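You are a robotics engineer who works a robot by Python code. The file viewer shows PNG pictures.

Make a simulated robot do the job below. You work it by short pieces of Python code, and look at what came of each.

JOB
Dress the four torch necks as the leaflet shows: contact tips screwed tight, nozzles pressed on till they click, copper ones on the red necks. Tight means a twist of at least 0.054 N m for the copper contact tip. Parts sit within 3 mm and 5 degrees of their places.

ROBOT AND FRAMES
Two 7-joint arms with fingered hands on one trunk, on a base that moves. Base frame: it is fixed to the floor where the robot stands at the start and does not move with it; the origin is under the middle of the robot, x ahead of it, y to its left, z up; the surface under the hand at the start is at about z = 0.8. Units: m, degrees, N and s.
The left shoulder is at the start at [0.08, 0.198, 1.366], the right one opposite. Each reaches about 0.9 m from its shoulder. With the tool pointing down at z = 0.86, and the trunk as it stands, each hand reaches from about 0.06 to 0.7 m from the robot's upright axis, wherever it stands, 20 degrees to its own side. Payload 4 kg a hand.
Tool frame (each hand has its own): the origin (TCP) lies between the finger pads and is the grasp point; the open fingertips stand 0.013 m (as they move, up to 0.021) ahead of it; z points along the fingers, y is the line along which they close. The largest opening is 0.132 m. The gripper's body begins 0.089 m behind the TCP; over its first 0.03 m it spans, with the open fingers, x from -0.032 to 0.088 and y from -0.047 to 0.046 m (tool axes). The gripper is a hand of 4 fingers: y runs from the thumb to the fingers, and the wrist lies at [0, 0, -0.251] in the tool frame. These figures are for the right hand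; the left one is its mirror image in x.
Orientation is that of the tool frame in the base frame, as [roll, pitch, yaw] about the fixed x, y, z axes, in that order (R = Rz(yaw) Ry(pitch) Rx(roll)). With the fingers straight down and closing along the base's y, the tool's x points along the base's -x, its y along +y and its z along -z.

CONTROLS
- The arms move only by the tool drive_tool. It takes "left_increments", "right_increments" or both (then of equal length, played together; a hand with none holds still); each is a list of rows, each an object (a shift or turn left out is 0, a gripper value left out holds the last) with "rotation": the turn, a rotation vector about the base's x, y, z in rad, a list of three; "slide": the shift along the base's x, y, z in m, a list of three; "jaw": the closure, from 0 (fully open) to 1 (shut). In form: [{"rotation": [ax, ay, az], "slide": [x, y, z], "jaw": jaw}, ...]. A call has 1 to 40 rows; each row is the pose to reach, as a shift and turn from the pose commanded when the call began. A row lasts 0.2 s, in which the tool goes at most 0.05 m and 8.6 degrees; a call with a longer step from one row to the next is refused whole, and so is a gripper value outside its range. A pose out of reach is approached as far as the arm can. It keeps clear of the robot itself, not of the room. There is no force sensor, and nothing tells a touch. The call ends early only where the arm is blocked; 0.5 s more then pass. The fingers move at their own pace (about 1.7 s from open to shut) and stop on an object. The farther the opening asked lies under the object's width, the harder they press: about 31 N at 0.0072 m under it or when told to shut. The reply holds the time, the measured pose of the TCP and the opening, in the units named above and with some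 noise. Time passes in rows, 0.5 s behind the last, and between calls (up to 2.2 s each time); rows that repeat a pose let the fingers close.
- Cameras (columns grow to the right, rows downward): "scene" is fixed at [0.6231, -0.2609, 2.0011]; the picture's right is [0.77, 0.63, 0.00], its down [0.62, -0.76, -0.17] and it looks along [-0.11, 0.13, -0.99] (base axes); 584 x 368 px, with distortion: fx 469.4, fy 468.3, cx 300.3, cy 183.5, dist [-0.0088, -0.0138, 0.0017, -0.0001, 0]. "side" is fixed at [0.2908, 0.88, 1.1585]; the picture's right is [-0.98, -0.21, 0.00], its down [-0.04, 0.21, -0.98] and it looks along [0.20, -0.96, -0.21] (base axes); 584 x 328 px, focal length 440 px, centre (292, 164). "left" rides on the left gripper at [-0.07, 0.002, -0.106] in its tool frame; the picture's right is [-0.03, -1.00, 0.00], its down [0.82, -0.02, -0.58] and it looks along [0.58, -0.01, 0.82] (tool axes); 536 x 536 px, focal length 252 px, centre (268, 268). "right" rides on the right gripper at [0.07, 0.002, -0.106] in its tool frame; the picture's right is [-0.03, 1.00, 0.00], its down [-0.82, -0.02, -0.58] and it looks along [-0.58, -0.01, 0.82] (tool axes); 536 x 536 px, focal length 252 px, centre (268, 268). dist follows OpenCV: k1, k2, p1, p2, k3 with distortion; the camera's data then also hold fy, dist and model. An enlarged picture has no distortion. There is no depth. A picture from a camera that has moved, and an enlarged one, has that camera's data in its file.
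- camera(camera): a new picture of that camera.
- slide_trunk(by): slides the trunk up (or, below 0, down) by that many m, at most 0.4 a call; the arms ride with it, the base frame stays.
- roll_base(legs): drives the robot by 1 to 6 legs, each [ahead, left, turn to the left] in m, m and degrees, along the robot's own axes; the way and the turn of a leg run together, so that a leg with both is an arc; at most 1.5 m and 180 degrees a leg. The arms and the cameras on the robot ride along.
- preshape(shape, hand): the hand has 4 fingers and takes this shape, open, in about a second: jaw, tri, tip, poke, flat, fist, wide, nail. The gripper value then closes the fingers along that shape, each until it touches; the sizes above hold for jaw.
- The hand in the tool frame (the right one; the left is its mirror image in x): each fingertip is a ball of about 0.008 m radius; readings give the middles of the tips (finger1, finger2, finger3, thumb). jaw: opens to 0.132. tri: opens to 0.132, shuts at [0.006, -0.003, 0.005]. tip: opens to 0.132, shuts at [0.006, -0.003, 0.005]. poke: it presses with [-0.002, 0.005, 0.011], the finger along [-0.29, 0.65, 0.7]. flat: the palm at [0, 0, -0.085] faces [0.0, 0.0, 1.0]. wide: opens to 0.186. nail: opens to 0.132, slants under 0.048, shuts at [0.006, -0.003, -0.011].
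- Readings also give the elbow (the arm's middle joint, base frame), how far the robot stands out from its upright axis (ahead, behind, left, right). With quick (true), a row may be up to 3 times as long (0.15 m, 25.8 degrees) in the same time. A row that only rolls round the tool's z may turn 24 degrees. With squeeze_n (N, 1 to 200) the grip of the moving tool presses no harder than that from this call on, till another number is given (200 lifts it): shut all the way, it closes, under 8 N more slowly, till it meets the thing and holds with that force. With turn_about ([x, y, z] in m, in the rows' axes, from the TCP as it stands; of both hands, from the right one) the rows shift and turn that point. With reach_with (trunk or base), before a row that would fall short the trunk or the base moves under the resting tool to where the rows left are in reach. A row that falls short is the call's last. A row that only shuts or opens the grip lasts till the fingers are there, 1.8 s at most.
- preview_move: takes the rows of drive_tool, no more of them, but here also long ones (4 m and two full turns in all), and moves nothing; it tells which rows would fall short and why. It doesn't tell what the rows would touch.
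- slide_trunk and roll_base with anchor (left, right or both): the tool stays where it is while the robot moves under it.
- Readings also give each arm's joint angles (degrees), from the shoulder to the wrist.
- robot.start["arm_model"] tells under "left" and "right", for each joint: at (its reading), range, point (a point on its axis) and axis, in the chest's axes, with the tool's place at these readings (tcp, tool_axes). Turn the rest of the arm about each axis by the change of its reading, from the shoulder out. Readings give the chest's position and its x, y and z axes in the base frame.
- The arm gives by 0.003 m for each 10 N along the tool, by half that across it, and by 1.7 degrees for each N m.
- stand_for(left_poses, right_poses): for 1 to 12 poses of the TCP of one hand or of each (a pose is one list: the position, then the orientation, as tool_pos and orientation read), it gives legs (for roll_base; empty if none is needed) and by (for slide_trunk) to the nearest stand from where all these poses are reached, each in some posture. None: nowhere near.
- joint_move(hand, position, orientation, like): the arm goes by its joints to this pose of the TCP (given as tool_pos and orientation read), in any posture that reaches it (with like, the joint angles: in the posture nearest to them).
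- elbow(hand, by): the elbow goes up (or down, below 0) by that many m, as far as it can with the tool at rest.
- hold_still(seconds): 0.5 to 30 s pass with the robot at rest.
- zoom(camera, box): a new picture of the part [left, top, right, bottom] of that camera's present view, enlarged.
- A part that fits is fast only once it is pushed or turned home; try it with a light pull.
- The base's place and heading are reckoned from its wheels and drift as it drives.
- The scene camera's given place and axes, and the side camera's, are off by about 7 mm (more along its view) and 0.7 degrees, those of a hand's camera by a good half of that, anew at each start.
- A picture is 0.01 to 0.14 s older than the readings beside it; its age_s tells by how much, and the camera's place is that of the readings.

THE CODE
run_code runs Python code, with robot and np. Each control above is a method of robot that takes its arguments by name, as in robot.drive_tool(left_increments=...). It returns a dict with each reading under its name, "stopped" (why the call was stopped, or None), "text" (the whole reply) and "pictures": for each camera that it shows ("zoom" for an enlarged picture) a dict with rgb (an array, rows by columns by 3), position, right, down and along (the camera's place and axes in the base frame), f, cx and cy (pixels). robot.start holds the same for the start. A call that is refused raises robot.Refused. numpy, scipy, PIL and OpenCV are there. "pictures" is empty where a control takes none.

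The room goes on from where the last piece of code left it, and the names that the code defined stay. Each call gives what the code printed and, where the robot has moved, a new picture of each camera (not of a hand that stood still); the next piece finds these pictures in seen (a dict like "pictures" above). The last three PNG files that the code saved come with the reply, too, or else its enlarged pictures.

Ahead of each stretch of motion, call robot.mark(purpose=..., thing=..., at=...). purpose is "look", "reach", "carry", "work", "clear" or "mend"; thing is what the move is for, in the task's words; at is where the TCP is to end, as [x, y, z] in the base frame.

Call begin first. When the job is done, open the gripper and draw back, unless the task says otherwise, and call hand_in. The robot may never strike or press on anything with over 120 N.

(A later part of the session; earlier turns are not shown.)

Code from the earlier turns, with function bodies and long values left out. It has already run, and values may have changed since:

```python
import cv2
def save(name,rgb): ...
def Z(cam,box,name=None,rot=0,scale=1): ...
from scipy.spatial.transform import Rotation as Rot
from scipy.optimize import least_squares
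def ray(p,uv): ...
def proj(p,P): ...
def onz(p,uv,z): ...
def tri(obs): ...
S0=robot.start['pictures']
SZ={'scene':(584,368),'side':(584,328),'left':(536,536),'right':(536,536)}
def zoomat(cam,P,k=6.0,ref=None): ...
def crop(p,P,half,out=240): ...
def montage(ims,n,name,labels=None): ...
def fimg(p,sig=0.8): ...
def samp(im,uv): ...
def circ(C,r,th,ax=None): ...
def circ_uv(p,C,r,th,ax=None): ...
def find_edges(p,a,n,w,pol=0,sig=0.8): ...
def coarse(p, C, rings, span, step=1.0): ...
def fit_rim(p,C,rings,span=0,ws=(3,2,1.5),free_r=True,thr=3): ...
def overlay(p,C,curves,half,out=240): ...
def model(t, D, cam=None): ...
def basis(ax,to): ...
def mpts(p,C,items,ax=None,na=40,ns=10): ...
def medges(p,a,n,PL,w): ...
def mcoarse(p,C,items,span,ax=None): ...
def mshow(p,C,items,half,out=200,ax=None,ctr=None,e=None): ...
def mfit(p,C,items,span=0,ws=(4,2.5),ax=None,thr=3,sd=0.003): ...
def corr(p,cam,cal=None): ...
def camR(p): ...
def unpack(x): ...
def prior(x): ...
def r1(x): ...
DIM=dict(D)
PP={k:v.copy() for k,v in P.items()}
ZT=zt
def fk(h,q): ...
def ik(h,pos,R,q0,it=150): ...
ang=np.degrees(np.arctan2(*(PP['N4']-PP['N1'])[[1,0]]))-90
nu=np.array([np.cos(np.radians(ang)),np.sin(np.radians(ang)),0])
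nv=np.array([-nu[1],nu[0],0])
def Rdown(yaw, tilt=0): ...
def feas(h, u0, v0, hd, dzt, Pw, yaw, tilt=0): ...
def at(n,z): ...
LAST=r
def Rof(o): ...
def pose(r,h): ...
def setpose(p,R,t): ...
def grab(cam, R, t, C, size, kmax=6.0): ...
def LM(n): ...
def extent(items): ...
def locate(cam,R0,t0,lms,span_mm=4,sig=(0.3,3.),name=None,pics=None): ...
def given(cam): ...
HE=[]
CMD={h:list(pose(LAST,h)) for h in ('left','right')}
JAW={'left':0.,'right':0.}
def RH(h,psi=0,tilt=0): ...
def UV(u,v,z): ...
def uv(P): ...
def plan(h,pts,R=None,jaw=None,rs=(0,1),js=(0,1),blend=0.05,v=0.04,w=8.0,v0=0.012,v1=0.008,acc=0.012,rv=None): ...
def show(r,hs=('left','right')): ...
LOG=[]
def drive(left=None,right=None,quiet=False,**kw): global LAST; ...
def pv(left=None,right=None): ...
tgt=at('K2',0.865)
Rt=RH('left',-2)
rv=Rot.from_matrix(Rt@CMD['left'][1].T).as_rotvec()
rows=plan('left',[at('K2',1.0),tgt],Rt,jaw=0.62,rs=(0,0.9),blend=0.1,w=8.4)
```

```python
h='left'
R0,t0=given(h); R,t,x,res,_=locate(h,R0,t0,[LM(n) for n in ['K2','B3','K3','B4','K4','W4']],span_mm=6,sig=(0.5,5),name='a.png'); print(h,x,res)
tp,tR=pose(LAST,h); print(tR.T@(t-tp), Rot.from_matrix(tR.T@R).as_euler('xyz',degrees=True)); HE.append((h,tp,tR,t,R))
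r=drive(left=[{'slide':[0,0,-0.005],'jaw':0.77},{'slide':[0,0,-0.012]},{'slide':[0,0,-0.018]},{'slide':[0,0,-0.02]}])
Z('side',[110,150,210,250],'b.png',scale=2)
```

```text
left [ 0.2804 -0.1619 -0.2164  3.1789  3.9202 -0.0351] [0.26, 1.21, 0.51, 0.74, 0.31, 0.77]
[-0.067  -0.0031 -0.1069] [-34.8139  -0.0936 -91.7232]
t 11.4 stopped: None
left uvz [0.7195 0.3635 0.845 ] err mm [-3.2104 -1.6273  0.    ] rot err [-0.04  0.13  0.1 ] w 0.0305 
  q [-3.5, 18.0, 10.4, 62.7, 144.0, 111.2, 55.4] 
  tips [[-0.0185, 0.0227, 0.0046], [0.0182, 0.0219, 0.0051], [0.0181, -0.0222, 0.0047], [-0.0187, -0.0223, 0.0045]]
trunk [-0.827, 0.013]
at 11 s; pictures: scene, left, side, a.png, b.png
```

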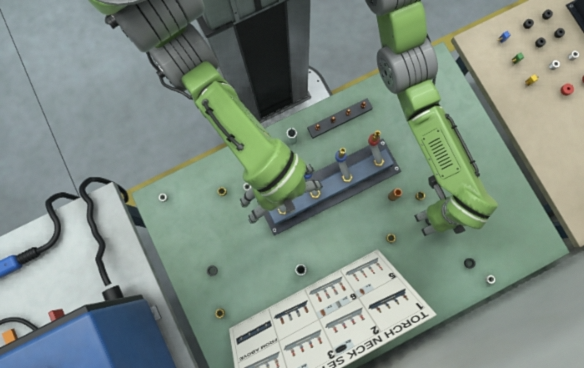

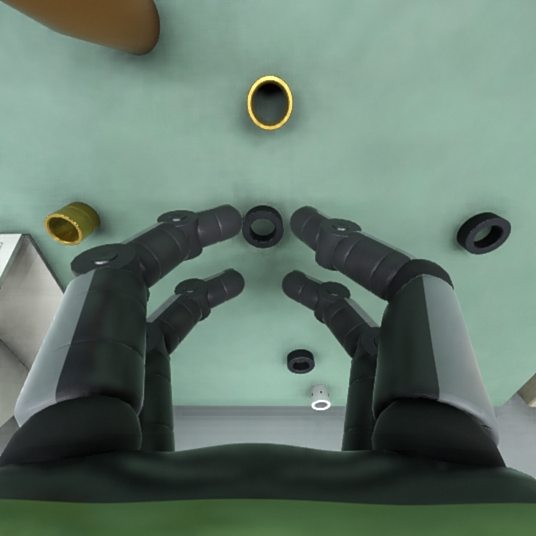

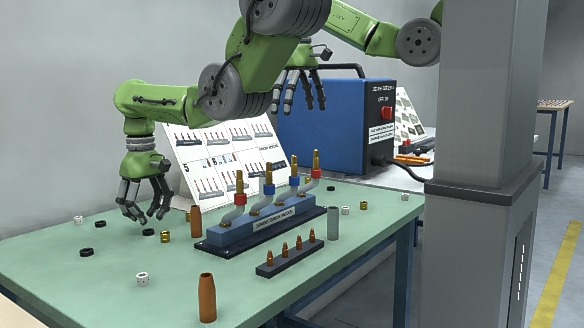

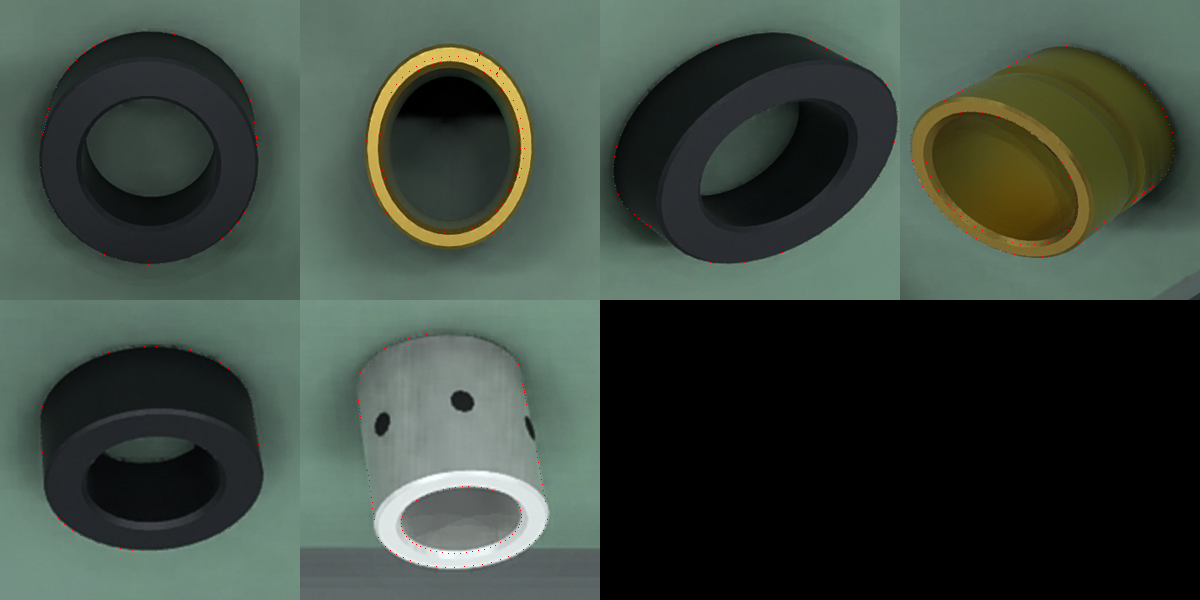

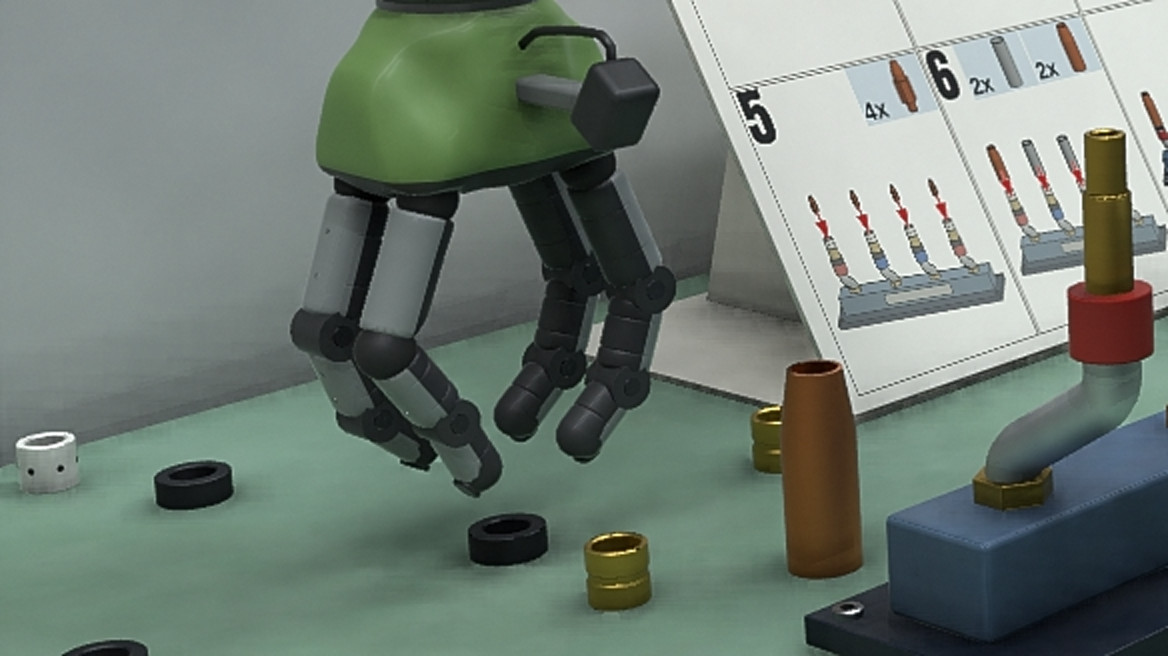

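```python
print(LAST['text'])
R0,t0=given(h); R,t,x,res,_=locate(h,R0,t0,[LM(n) for n in ['K2','B3','K3','B4','K4','W4']],span_mm=7,sig=(0.5,5)); print(h,x,res)
tp,tR=pose(LAST,h); print(tR.T@(t-tp), Rot.from_matrix(tR.T@R).as_euler('xyz',degrees=True)); HE.append((h,tp,tR,t,R))
print('camera moved',uv(HE[-1][3]-HE[-2][3])*1e3)
Z('side',[105,185,202,240],'a.png',scale=2)
Z('left',[185,180,345,320],'b.png',scale=2)
```

```text
t: 11.4
left_tool_pos: [0.8056, 0.0296, 0.845]
left_orientation: [179.9, 0.1, -26.6]
left_grip_width: 0.0305
left_shape: tri
left_fingertips: [[-0.0185, 0.0227, 0.0046], [0.0182, 0.0219, 0.0051], [0.0181, -0.0222, 0.0047], [-0.0187, -0.0223, 0.0045]]
left_joint angles: [-3.5, 18.0, 10.4, 62.7, 144.0, 111.2, 55.4]
left_elbow: [0.5351, 0.1723, 1.1268]
right_tool_pos: [0.4982, -0.1803, 1.0721]
right_orientation: [180.0, -0.1, 155.3]
right_grip_width: 0.1319
right_shape: jaw
right_fingertips: [[0.0176, 0.0739, 0.0046], [-0.0178, 0.0739, 0.0047], [-0.0181, -0.0739, 0.0049], [0.0184, -0.0738, 0.0048]]
right_joint angles: [-9.6, -55.1, 93.0, 80.1, 106.2, 163.5, 25.8]
right_elbow: [0.2178, -0.1059, 1.2125]
left joints allow a turn about the tool's z of: [230.0, -110.0]
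trunk travel left (down, up): [-0.827, 0.013]
robot x, y, heading: [0.2356, 0.107, -24.6]
stands out: [0.609, 0.275, 0.275, 0.282]
chest position: [0.239, 0.1047, 1.4188]
chest axes: [[0.9092, -0.4163, -0.0017], [0.4163, 0.9092, 0.0], [0.0016, -0.0007, 1.0]]
left [ 0.2552 -0.1868 -0.226   4.1403  4.5639  0.3215] [0.33, 1.36, 0.58, 0.8, 0.23, 0.8]
[-0.0672 -0.0035 -0.108 ] [-34.7929  -0.1845 -91.6473]
camera moved [ -2.8476  -0.6019 -19.5437]
at 11 s; pictures: a.png, b.png
```

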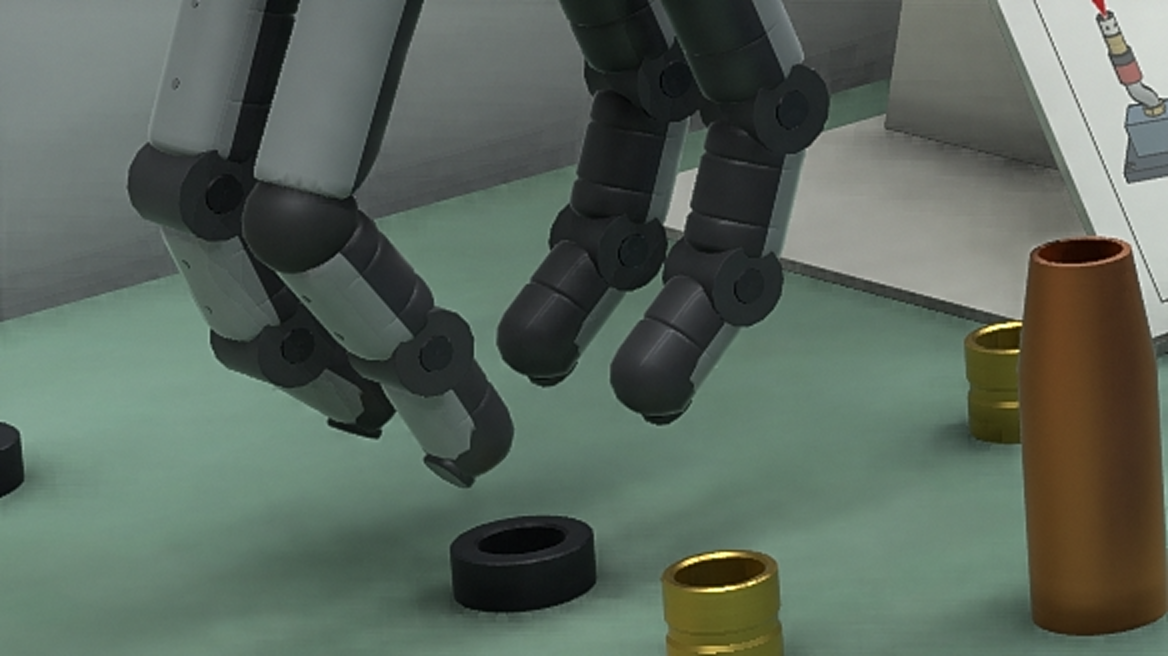

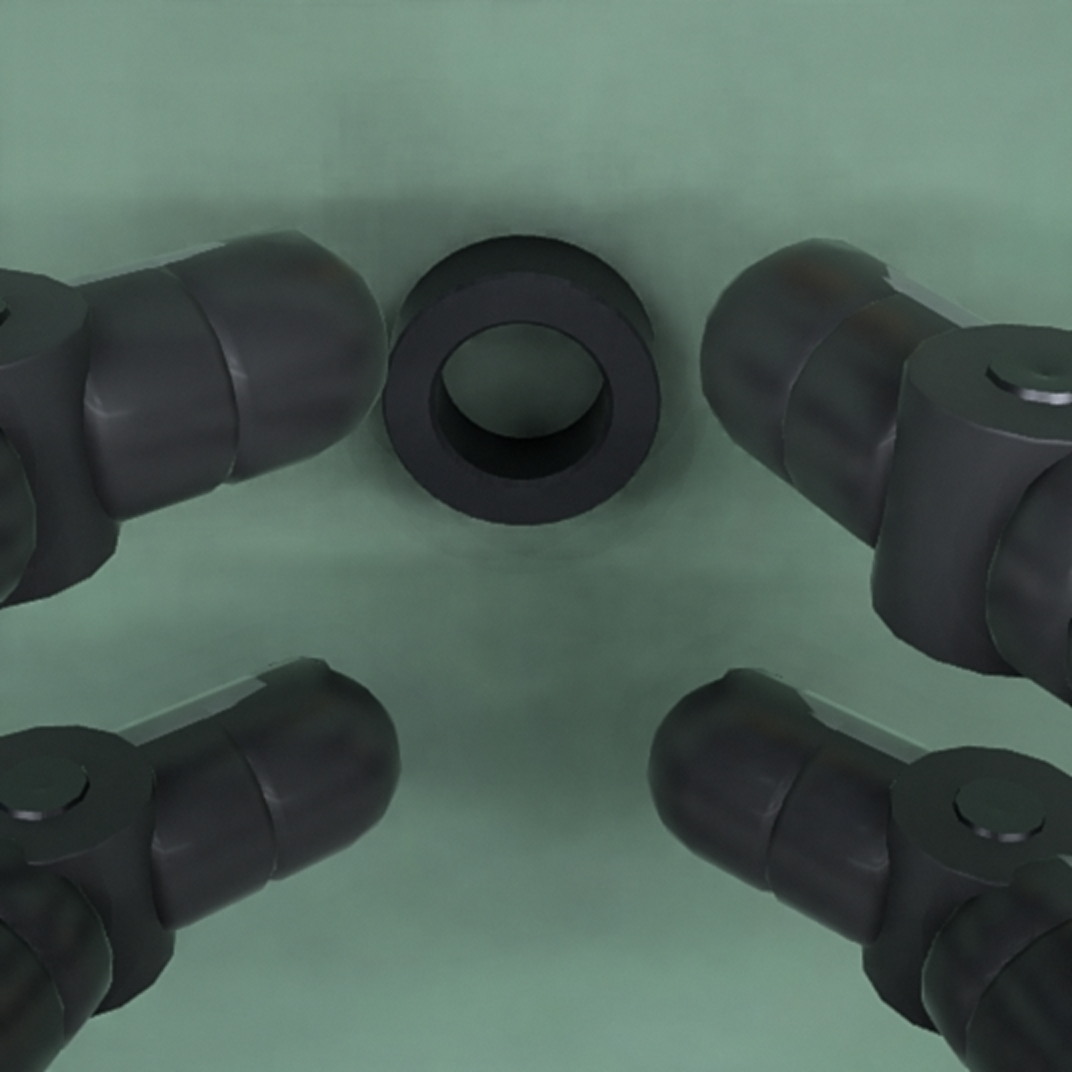

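```python
for r in LOG: print(r['t'],uv(np.array(r['chest position'])),r['chest axes'][2],r['robot x, y, heading'],uv(np.array(r['right_tool_pos'])),uv(np.array(r['left_tool_pos'])))
def chest(r): return np.array(r['chest position']),np.array(r['chest axes']).T
for r in LOG:
    c,Rc=chest(r)
    for hh in ('left','right'): print(hh,uv(c+Rc@fk(hh,np.array(r[hh+'_joint angles']))[0]-np.array(r[hh+'_tool_pos']))*1e3, Rc.T@(np.array(r[hh+'_tool_pos'])-c))
```

```text
10.1 [0.1735 0.195  1.4188] [0.0016, -0.0008, 1.0] [0.2356, 0.107, -24.6] [0.528  0.0443 1.072 ] [0.7222 0.3643 0.8657]
11.4 [0.1734 0.195  1.4188] [0.0016, -0.0007, 1.0] [0.2356, 0.107, -24.6] [0.528  0.0444 1.0721] [0.7195 0.3635 0.845 ]
left [0.4351 0.6034 0.6624] [ 0.5499  0.1683 -0.5521]
right [ 0.4527  0.7913 -0.2293] [ 0.3549 -0.1514 -0.3462]
left [-0.3576  0.7296  1.6577] [ 0.5474  0.1676 -0.5728]
right [0.6597 0.6684 0.221 ] [ 0.3549 -0.1512 -0.3461]
at 11 s; pictures: none, as the robot has not moved
```

```python
import re,ast
r=robot.hold_still(seconds=0.5); LAST=r; LOG.append(r); show(r)
def cmd_est(h):
    rng=np.random.default_rng(0); out=[]; tips=np.array(LAST[h+'_fingertips'])
    for i in range(6):
        s=((np.arange(3)*2+i)%6)/6*1e-3
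        t=robot.preview_move(**{h+'_increments':[{'slide':s.tolist()}]})['text']
        A=np.array(ast.literal_eval(re.search(r'base frame\): (\[\[.*\]\])',t).group(1)))
        out.append((A-tips@CMD[h][1].T).mean(0)-s)
    return np.mean(out,0)
for hh in ('left','right'):
    c=cmd_est(hh); print(hh,c,uv(c-CMD[hh][0])*1e3,uv(np.array(r[hh+'_tool_pos'])-c)*1e3)
Z('left',[185,180,345,320],'b.png',scale=1)
```

```text
t 11.9 stopped: None
left uvz [0.7196 0.3635 0.8449] err mm [-3.1195 -1.5855 -0.1   ] rot err [-0.13  0.18  0.1 ] w 0.0305 
  q [-3.5, 18.0, 10.4, 62.7, 144.0, 111.2, 55.4] 
  tips [[-0.0179, 0.0228, 0.0049], [0.0175, 0.0227, 0.0054], [0.0182, -0.0233, 0.0047], [-0.018, -0.0234, 0.0047]]
right uvz [0.5281 0.0443 1.0721] err mm [-2.3403 -0.4159  1.    ] rot err [-0.04 -0.09 -0.  ] w 0.1319 
  q [-9.6, -55.1, 93.0, 80.0, 106.2, 163.5, 25.8] 
  tips [[0.0176, 0.0739, 0.0046], [-0.0178, 0.0739, 0.0047], [-0.0181, -0.0739, 0.0049], [0.0184, -0.0738, 0.0048]]
trunk [-0.827, 0.013]
left [0.806  0.0295 0.8459] [-2.7566 -1.5732  0.925 ] [-0.3629 -0.0123 -1.025 ]
right [ 0.4984 -0.1807  1.0713] [-2.0813 -0.6344  0.2332] [-0.259   0.2185  0.7668]
at 12 s; pictures: scene, side, b.png
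```

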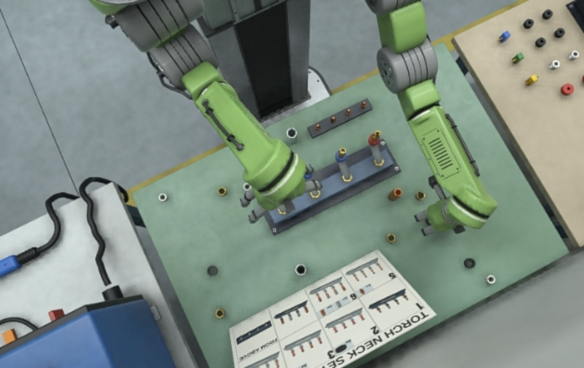

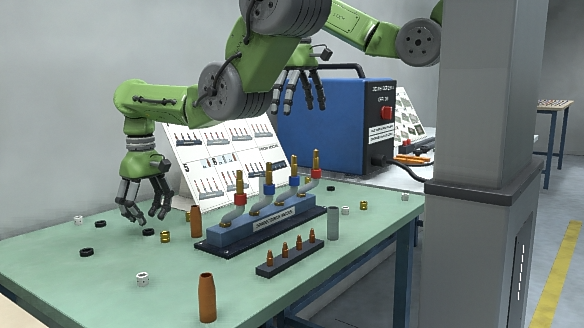

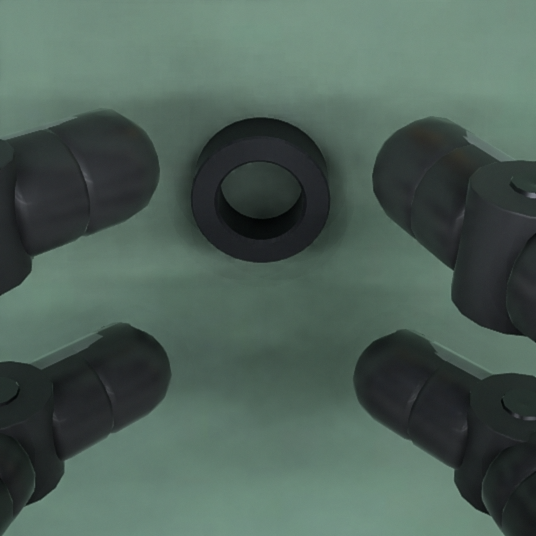

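```python
for hh in ('left','right'): CMD[hh][0]=cmd_est(hh)
TC={'left':[np.array([-0.068,-0.0009,-0.1078]),Rot.from_euler('xyz',[-34.82,-0.13,-91.68],degrees=True).as_matrix()],
    'right':[np.array([0.066,0.002,-0.1055]),Rot.from_euler('xyz',[-35.18,0.25,91.32],degrees=True).as_matrix()]}
def sph_arc(q,C,r,dirv,half=60,n=25):
    d=C-q['position']; D=np.linalg.norm(d); d=d/D; e1=dirv-d*(dirv@d); e1/=np.linalg.norm(e1); e2=np.cross(d,e1)
    th=np.radians(np.linspace(-half,half,n)); o=np.outer(np.cos(th),e1)+np.outer(np.sin(th),e2); rr=r/np.sqrt(1-(r/D)**2)
    a=proj(q,C+rr*o); nn=proj(q,C+(rr+1e-5)*o)-a; return a,nn/np.linalg.norm(nn,axis=1)[:,None]
def tipfit(h,name=None):
    tips=np.array(LAST[h+'_fingertips']); c,Rc=TC[h]; ps=[grab(h,Rc,c,T,0.03) for T in tips]; x=np.array([0,0,0,8.])
    dv=lambda T: np.array([0,-np.sign(T[1]),0.35])
    for w in (22,10,4):
        E=[]
        for p,T in zip(ps,tips):
            q=setpose(p,Rc,c+x[:3]/1e3); a,n=sph_arc(q,T,x[3]/1e3,dv(T)); E.append(find_edges(q,a,n,w,1))
        def f(x):
            o=[]
            for p,T,(e,m) in zip(ps,tips,E):
                a,n=sph_arc(setpose(p,Rc,c+x[:3]/1e3),T,x[3]/1e3,dv(T)); o.append(((e-a)*n).sum(1)[m>4])
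            return np.r_[np.concatenate(o),(x[3]-8)*10,x[:3]*0.5]
        s=least_squares(f,x,loss='soft_l1',f_scale=2); x=s.x
    if name:
        ims=[]
        for p,T in zip(ps,tips):
            q=setpose(p,Rc,c+x[:3]/1e3); im=np.array(p['rgb']).copy()
            for a in sph_arc(q,T,x[3]/1e3,dv(T),180,90)[0]: cv2.circle(im,(int(a[0]),int(a[1])),1,(255,0,0),-1)
            ims.append(cv2.resize(im,(300,300),interpolation=cv2.INTER_AREA))
        montage(ims,4,name)
    return c+x[:3]/1e3,x[3],np.median(np.abs(s.fun))
print(tipfit('left','a.png')); print(tipfit('right','b.png'))
for h,l in (('left',['K2','B3','K3','B4','K4','W4']),('right',['N1','N2','N3','B1','W2','K1','G2','B4'])):
    R0,t0=given(h); R,t,x,res,_=locate(h,R0,t0,[LM(n) for n in l],span_mm=7,sig=(0.5,5)); print(h,x,res)
    tp,tR=pose(LAST,h); print(tR.T@(t-tp), Rot.from_matrix(tR.T@R).as_euler('xyz',degrees=True)); HE.append((h,tp,tR,t,R))
```

```text
(array([-0.067 , -0.0007, -0.1032]), np.float64(8.12662537311351), np.float64(1.3499211610805155))
(array([ 0.0662,  0.0009, -0.1026]), np.float64(8.414279669374581), np.float64(1.4453030592212115))
left [ 0.2299 -0.2069 -0.2501  4.0275  4.7965  0.3692] [0.34, 1.3, 0.65, 0.79, 0.22, 0.86]
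[-0.0674 -0.0033 -0.1082] [-34.8148  -0.1224 -91.6664]
right [0.226  0.0086 0.0621 2.5312 0.2969 0.2075] [0.79, 0.49, 0.51, 0.75, 0.46, 0.32, 0.31, 0.38]
[ 0.0633  0.0028 -0.1044] [-35.183    0.2129  91.2568]
at 12 s; pictures: scene, side, a.png, b.png
```

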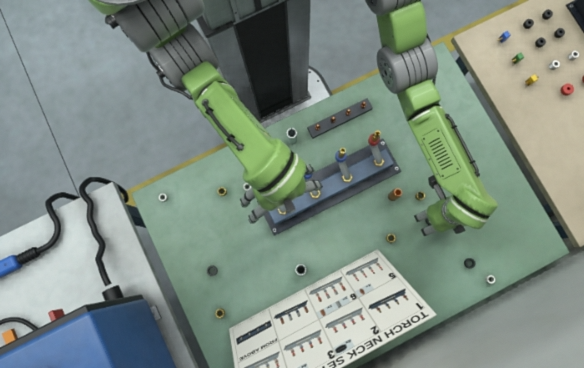

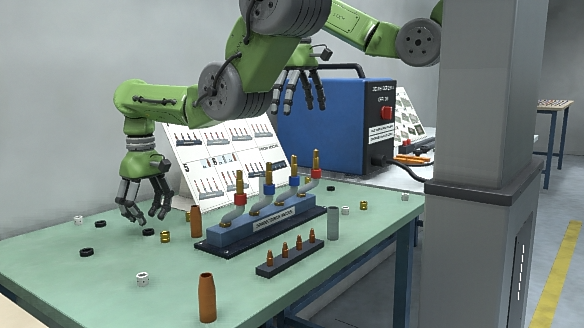

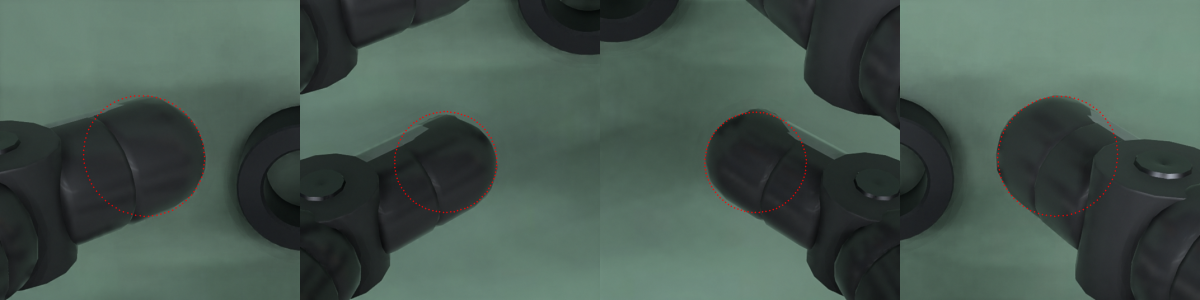

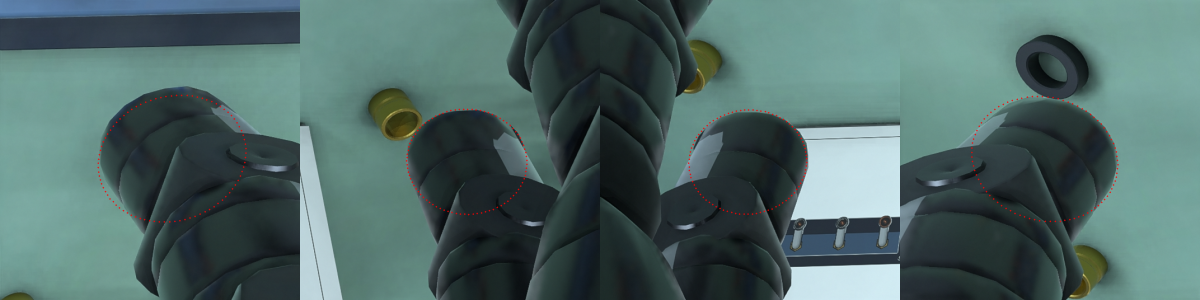

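```python
SD=corr(S0['side'],'side'); SC=corr(S0['scene'],'scene')
def fz(cam,C,size=0.05,kmax=6):
    q=SD if cam=='side' else SC
    return setpose(grab(cam,q['_R'],q['position'],np.array(C,float),size,kmax),q['_R'],q['position'])
def tipsW(h,r=None):
    r=r or LAST; p,R=pose(r,h); return p+np.array(r[h+'_fingertips'])@R.T
def drawtips(q,T,half,out=900,ctr=None):
    ctr=T.mean(0) if ctr is None else ctr; im=crop(q,ctr,half,out).copy(); u,v=proj(q,ctr)[0]; s=2*half/out
    for C in T:
        for a in sph_arc(q,C,0.008,np.array([0,0,-1.]),180,60)[0]: cv2.circle(im,(int((a[0]-.5-(u-half))/s),int((a[1]-.5-(v-half))/s)),1,(255,0,0),-1)
    return im
T=tipsW('left'); q=fz('side',T.mean(0)); save('a.png',drawtips(q,T,130,1040))
T=tipsW('right'); q=fz('side',T.mean(0)); save('b.png',drawtips(q,T,170,1020))
T=tipsW('left'); q=fz('scene',T.mean(0)); save('c.png',drawtips(q,T,130,780))
```

```text
at 12 s; pictures: a.png, b.png, c.png
```

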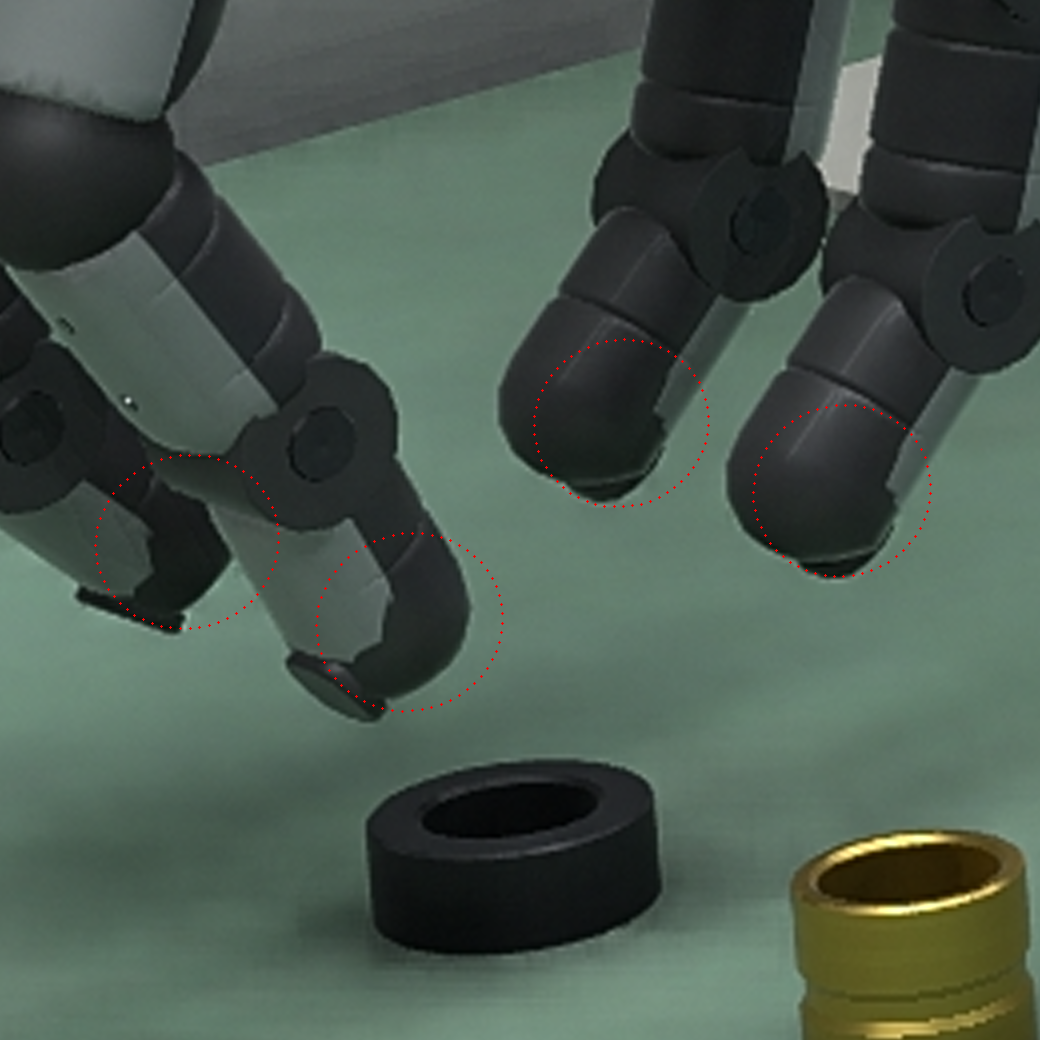

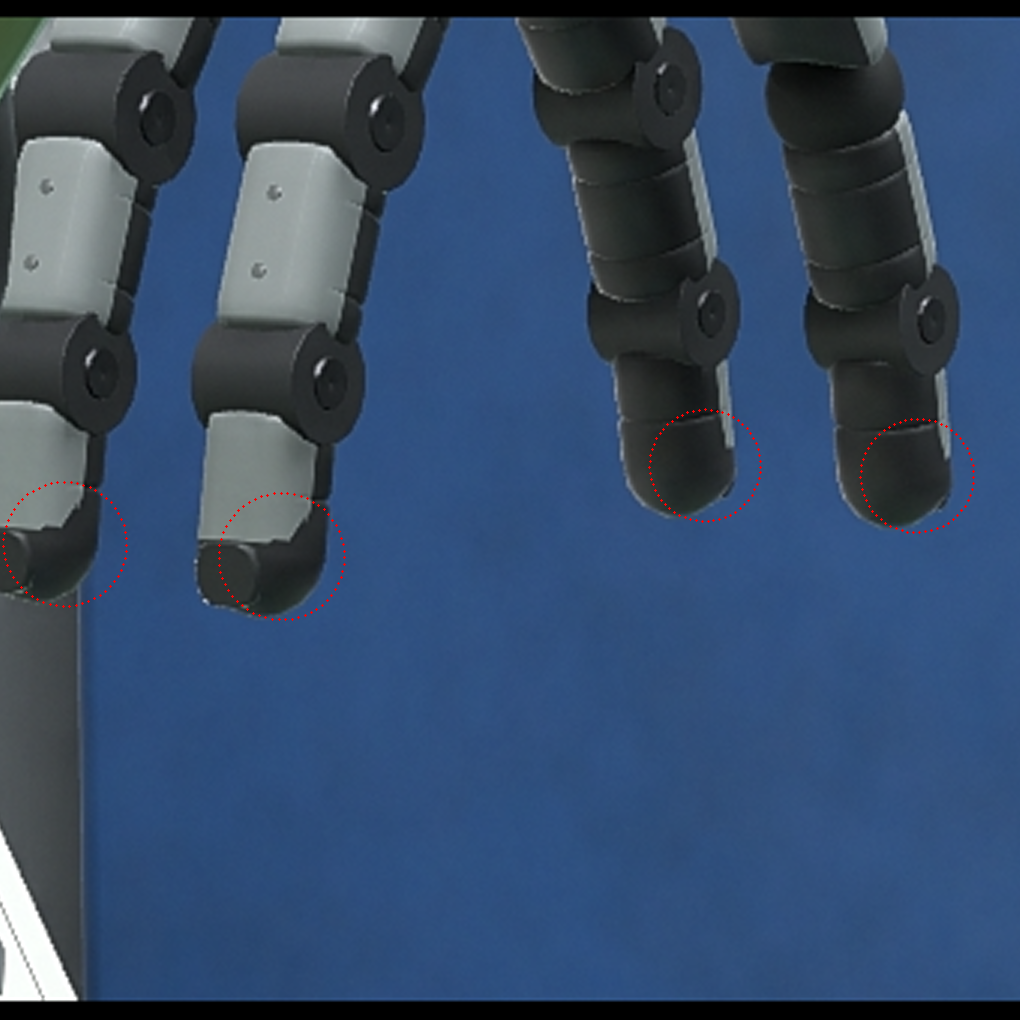

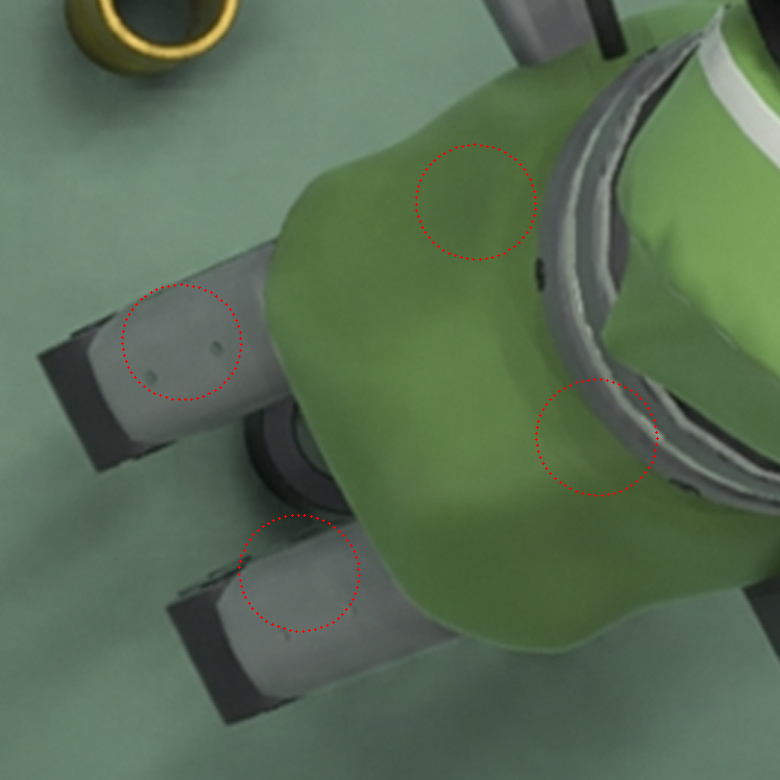

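```python
TC['left'][0]=np.array([-0.0686,-0.0007,-0.1075]); TC['right'][0]=np.array([0.0662,0.0009,-0.1037])
TC['right'][1]=Rot.from_euler('xyz',[-35.19,0.2,91.26],degrees=True).as_matrix()
PIN={'left':np.array([-0.018,0,0.005]),'right':np.array([0.018,0,0.005])}
DR={'left':UV(.0012,.0026,.0007),'right':UV(.0029,.0019,.0007)}   # map minus reading
def camguess(h):
    p,R=pose(LAST,h); return R@TC[h][1], p+DR[h]+R@TC[h][0]
def tcp_from_cam(h,R,t):
    Rt=R@TC[h][1].T; return t-Rt@TC[h][0],Rt
def where(h,lms,name=None,span=3,upd=True):
    R0,t0=camguess(h); R,t,x,res,ps=locate(h,R0,t0,[LM(n) if isinstance(n,str) else n for n in lms],span_mm=span,sig=(0.15,2),name=name)
    p,Rt=tcp_from_cam(h,R,t); d=p-pose(LAST,h)[0]
    print(h,'map-reading',uv(d)*1e3,'map-cmd',uv(p-CMD[h][0])*1e3,'rot',x[:3].round(2),'res',res)
    if upd: DR[h]=d
    return p,Rt,R,t
def jw(o): return float(1-o/0.132)
def tcp_for(h,pin,R): return np.array(pin)-R@PIN[h]
h='left'; Rt=CMD[h][1]
g=tcp_for(h,at('K2',ZT+0.0085),Rt)-DR[h]+[0,0,0.0007]
rows=plan(h,[g+[0,0,0.022],g],jaw=jw(0.038),v=0.012,v0=0.008,v1=0.003,acc=0.003,blend=0.015); print(len(rows))
r=drive(left=rows)
p,Rw,R,t=where(h,['B3','K3','B4','K4'])
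print('pinch - ring top',uv(p+Rw@PIN[h]-PP['K2'])*1e3)
T=tipsW(h)+DR[h]; q=fz('side',T.mean(0)); save('a.png',drawtips(q,T,130,1040))
Z('left',[185,150,345,310],'b.png',scale=1.5)
```

```text
5
t 13.3 stopped: None
left uvz [0.7413 0.3618 0.8156] err mm [ 1.7824 -0.0488  0.688 ] rot err [0.   0.22 0.1 ] w 0.0385 
  q [-3.5, 26.6, 3.9, 52.1, 149.6, 99.5, 60.9] 
  tips [[-0.0182, 0.0277, 0.0047], [0.017, 0.0271, 0.0052], [0.0179, -0.0267, 0.005], [-0.0182, -0.0268, 0.0046]]
trunk [-0.827, 0.013]
left map-reading [-0.3529  2.9879 -1.0883] map-cmd [ 1.4295  2.9391 -0.4002] rot [-0.08 -0.1  -0.03] res [1.27, 0.26, 0.7, 0.26]
pinch - ring top [ 0.2183  0.3014 -1.3933]
at 13 s; pictures: scene, left, side, a.png, b.png
```

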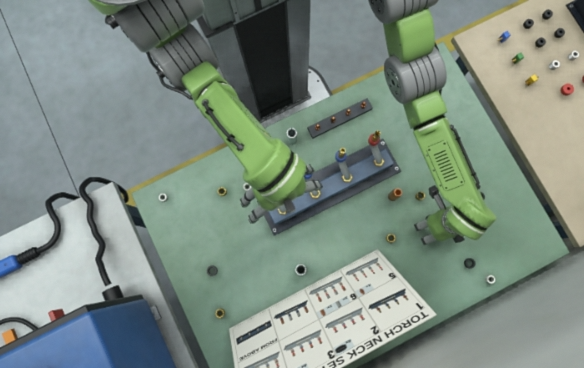

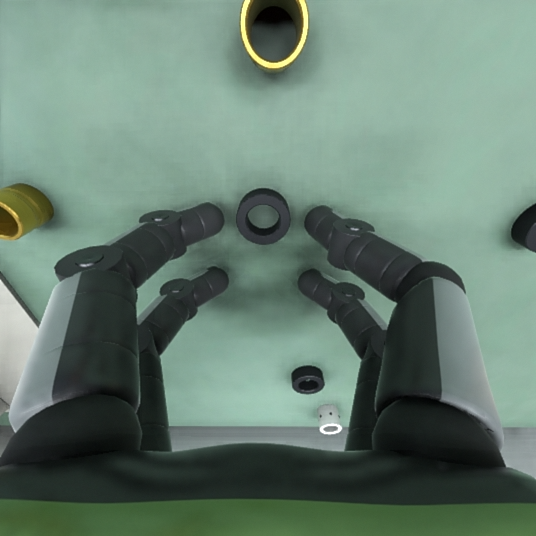

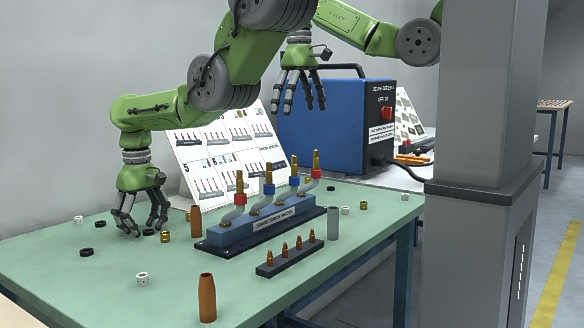

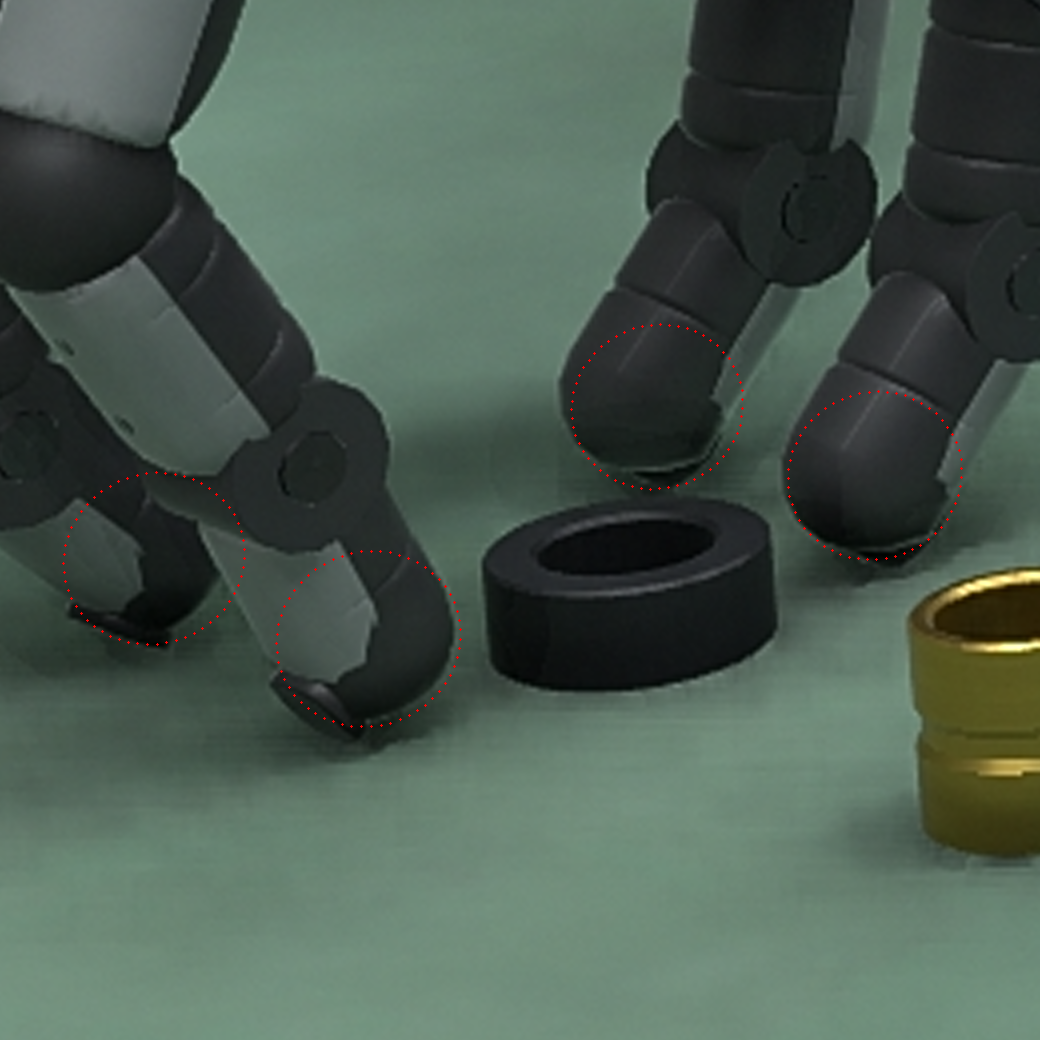

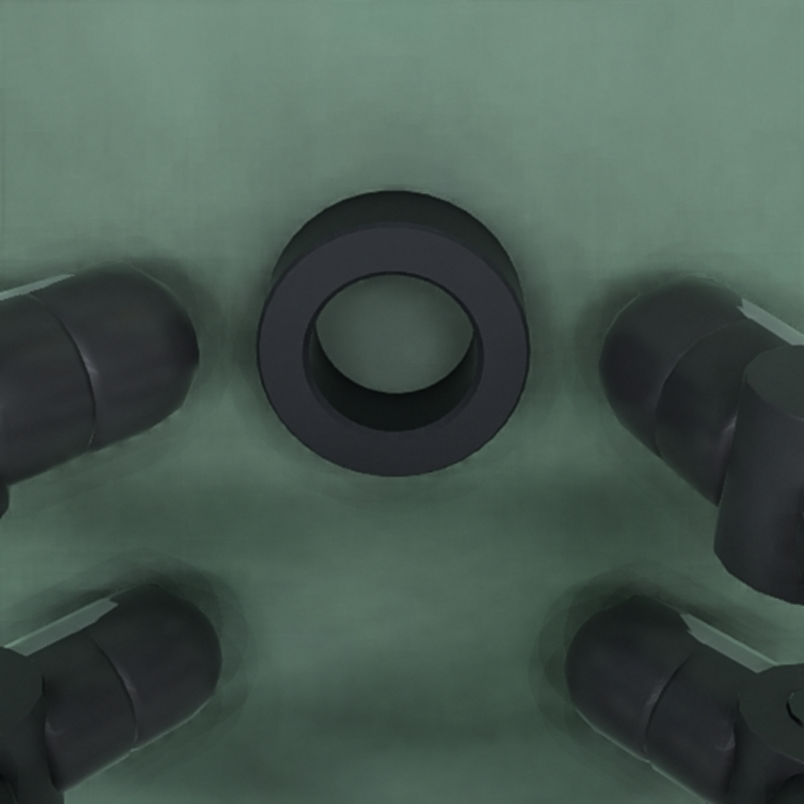

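```python
r=drive(left=[{'jaw':1.0}],squeeze_n=10)
print(r['text'])
T=tipsW(h)+DR[h]; q=fz('side',T.mean(0)); save('a.png',drawtips(q,T,130,1040))
Z('left',[185,150,345,310],'b.png',scale=1.5)
```

```text
t 14.6 stopped: None
left uvz [0.7411 0.3618 0.8156] err mm [ 1.6007 -0.1324  0.688 ] rot err [-0.13  0.18  0.1 ] w 0.0209 
  q [-3.5, 26.5, 3.9, 52.2, 149.6, 99.5, 60.9] 
  tips [[-0.0177, 0.0209, 0.0055], [0.018, 0.0132, 0.0054], [0.0183, -0.0152, 0.0045], [-0.0172, -0.019, 0.0056]]
trunk [-0.827, 0.013]
t: 14.6
left_tool_pos: [0.8245, 0.019, 0.8156]
left_orientation: [179.8, 0.1, -26.6]
left_grip_width: 0.0209
left_shape: tri
left_fingertips: [[-0.0177, 0.0209, 0.0055], [0.018, 0.0132, 0.0054], [0.0183, -0.0152, 0.0045], [-0.0172, -0.019, 0.0056]]
left_joint angles: [-3.5, 26.5, 3.9, 52.2, 149.6, 99.5, 60.9]
left_elbow: [0.5613, 0.1617, 1.1426]
right_tool_pos: [0.4983, -0.1804, 1.072]
right_orientation: [180.0, -0.1, 155.3]
right_grip_width: 0.1319
right_shape: jaw
right_fingertips: [[0.0176, 0.0739, 0.0046], [-0.0178, 0.0739, 0.0047], [-0.0181, -0.0739, 0.0049], [0.0184, -0.0738, 0.0048]]
right_joint angles: [-9.7, -55.1, 93.0, 80.1, 106.2, 163.5, 25.8]
right_elbow: [0.2178, -0.1059, 1.2125]
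left joints allow a turn about the tool's z of: [230.0, -110.0]
trunk travel left (down, up): [-0.827, 0.013]
robot x, y, heading: [0.2356, 0.107, -24.6]
stands out: [0.627, 0.275, 0.275, 0.282]
chest position: [0.2393, 0.1046, 1.4188]
chest axes: [[0.9092, -0.4163, -0.0019], [0.4163, 0.9092, 0.0001], [0.0017, -0.0009, 1.0]]
at 15 s; pictures: scene, left, side, a.png, b.png
```

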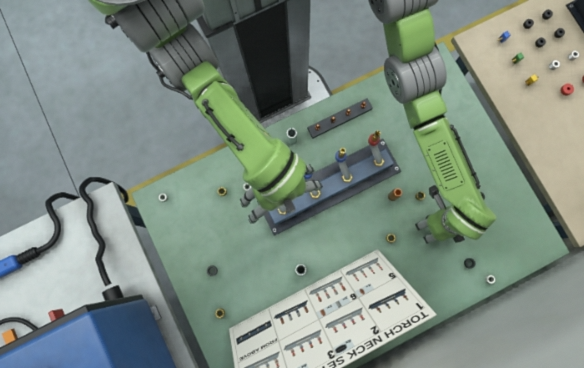

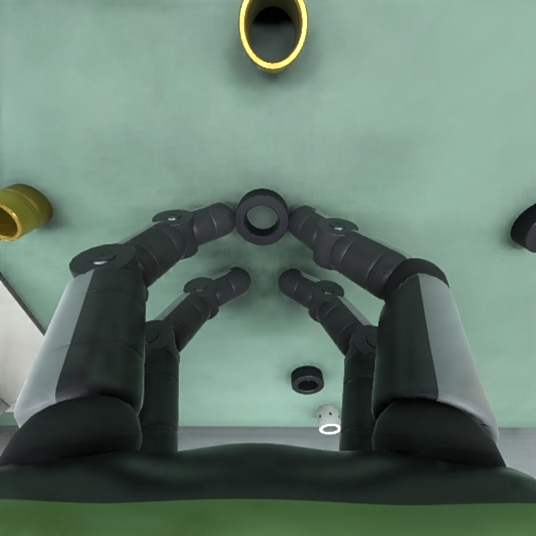

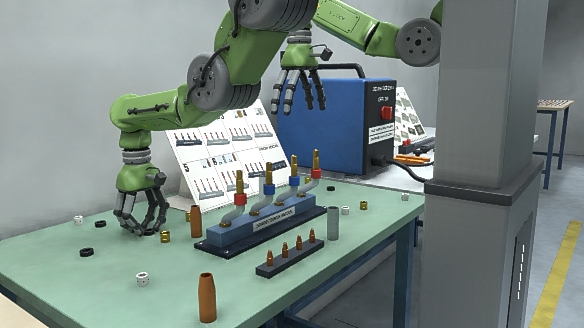

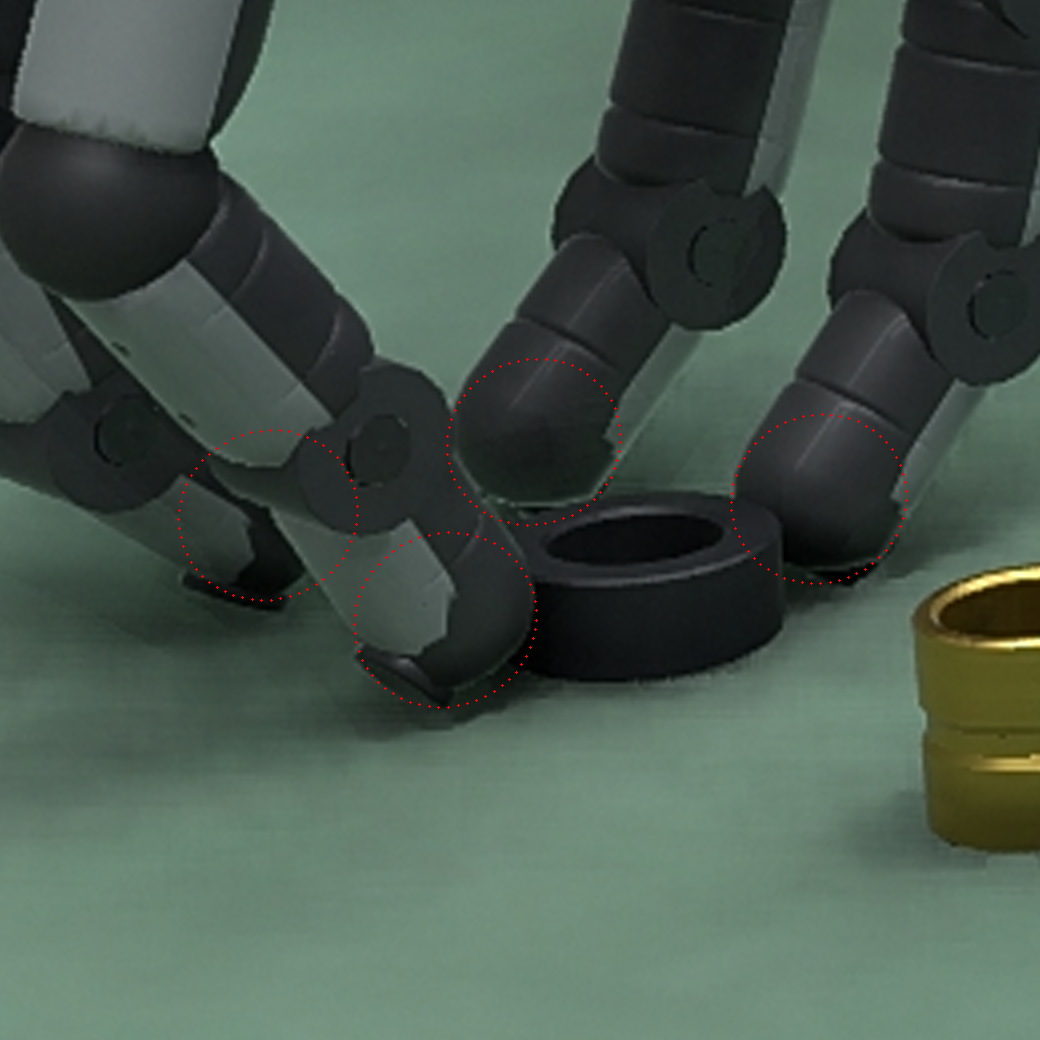

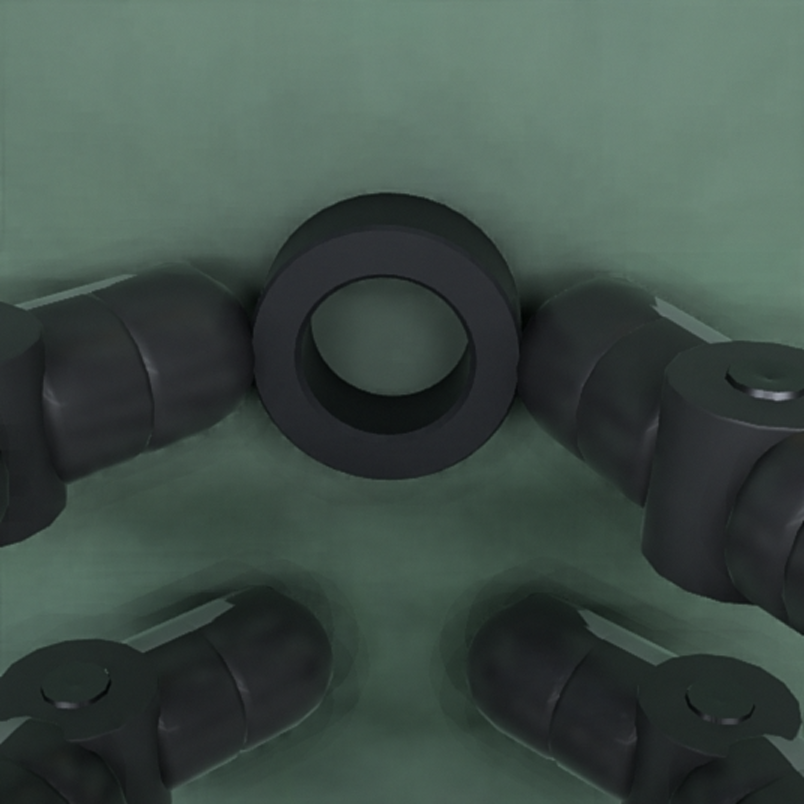

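```python
NZ=PP['N4'][2]
DC={'left':UV(.0012,.0028,-.0003),'right':UV(.0027,.002,.001)}  # map minus commanded
def carry_rows(h,pin,R,zc,lift=0.03,via=None,jaw=None,drop=0.02,**kw):
    g=tcp_for(h,pin,R)-DC[h]; p0=CMD[h][0]; zt=max(zc,g[2]+drop)
    pts=[np.r_[p0[:2],zt]]+(via or [])+[np.r_[g[:2],zt],g]
    bl=[max(0.01,zt-p0[2]-lift)]+[0.05]*len(via or [])+[max(0.008,(zt-g[2])*0.7)]
    return plan(h,pts,R,jaw,rs=(0.1,0.85),blend=bl,v0=0.006,v1=0.002,acc=0.006,**kw)
robot.mark(purpose='carry',thing='black ring',at=tcp_for(h,at('N4',NZ-0.040),CMD[h][1]).tolist())
rows=carry_rows(h,at('N4',NZ+0.017),CMD[h][1],1.015,lift=0.08)
for x in rows: print(uv(CMD[h][0]+x['slide']))
pv(left=rows)
r=drive(left=rows+[rows[-1]])
q=fz('side',at('N4',NZ-0.005)); save('a.png',cv2.resize(q['rgb'],None,fx=2,fy=2,interpolation=cv2.INTER_CUBIC))
Z('left',[185,110,345,270],'b.png',scale=1.5)
```

```text
[0.7395 0.3619 0.8241]
[0.7395 0.3619 0.8391]
[0.7395 0.3619 0.86  ]
[0.7395 0.3619 0.8868]
[0.7382 0.3616 0.9195]
[0.7288 0.3593 0.9564]
[0.7067 0.354  0.9885]
[0.6733 0.3459 1.0076]
[0.6355 0.3368 1.0146]
[0.5978 0.3276 1.015 ]
[0.5652 0.3198 1.015 ]
[0.5384 0.3133 1.015 ]
[0.5172 0.3082 1.0149]
[0.5054 0.3053 1.0063]
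[0.5044 0.3051 0.9965]
[0.5044 0.3051 0.9924]
16 rows: every row is in reach
left fingertips at the last pose, as now bent (base frame): [[0.56, 0.056, 0.988], [0.596, 0.047, 0.987], [0.609, 0.072, 0.987], [0.578, 0.092, 0.988]]
t 18.1 stopped: None
left uvz [0.5047 0.3052 0.9931] err mm [0.391  0.1618 0.7217] rot err [-0.04  0.13  0.1 ] w 0.0125 
  q [-18.7, -38.1, 55.5, 100.0, 108.1, 161.6, 34.7] 
  tips [[-0.0181, 0.0179, 0.0049], [0.0173, 0.0051, 0.0057], [0.0181, -0.0056, 0.0047], [-0.0184, -0.0169, 0.0052]]
trunk [-0.827, 0.013]
at 18 s; pictures: scene, left, side, a.png, b.png
```

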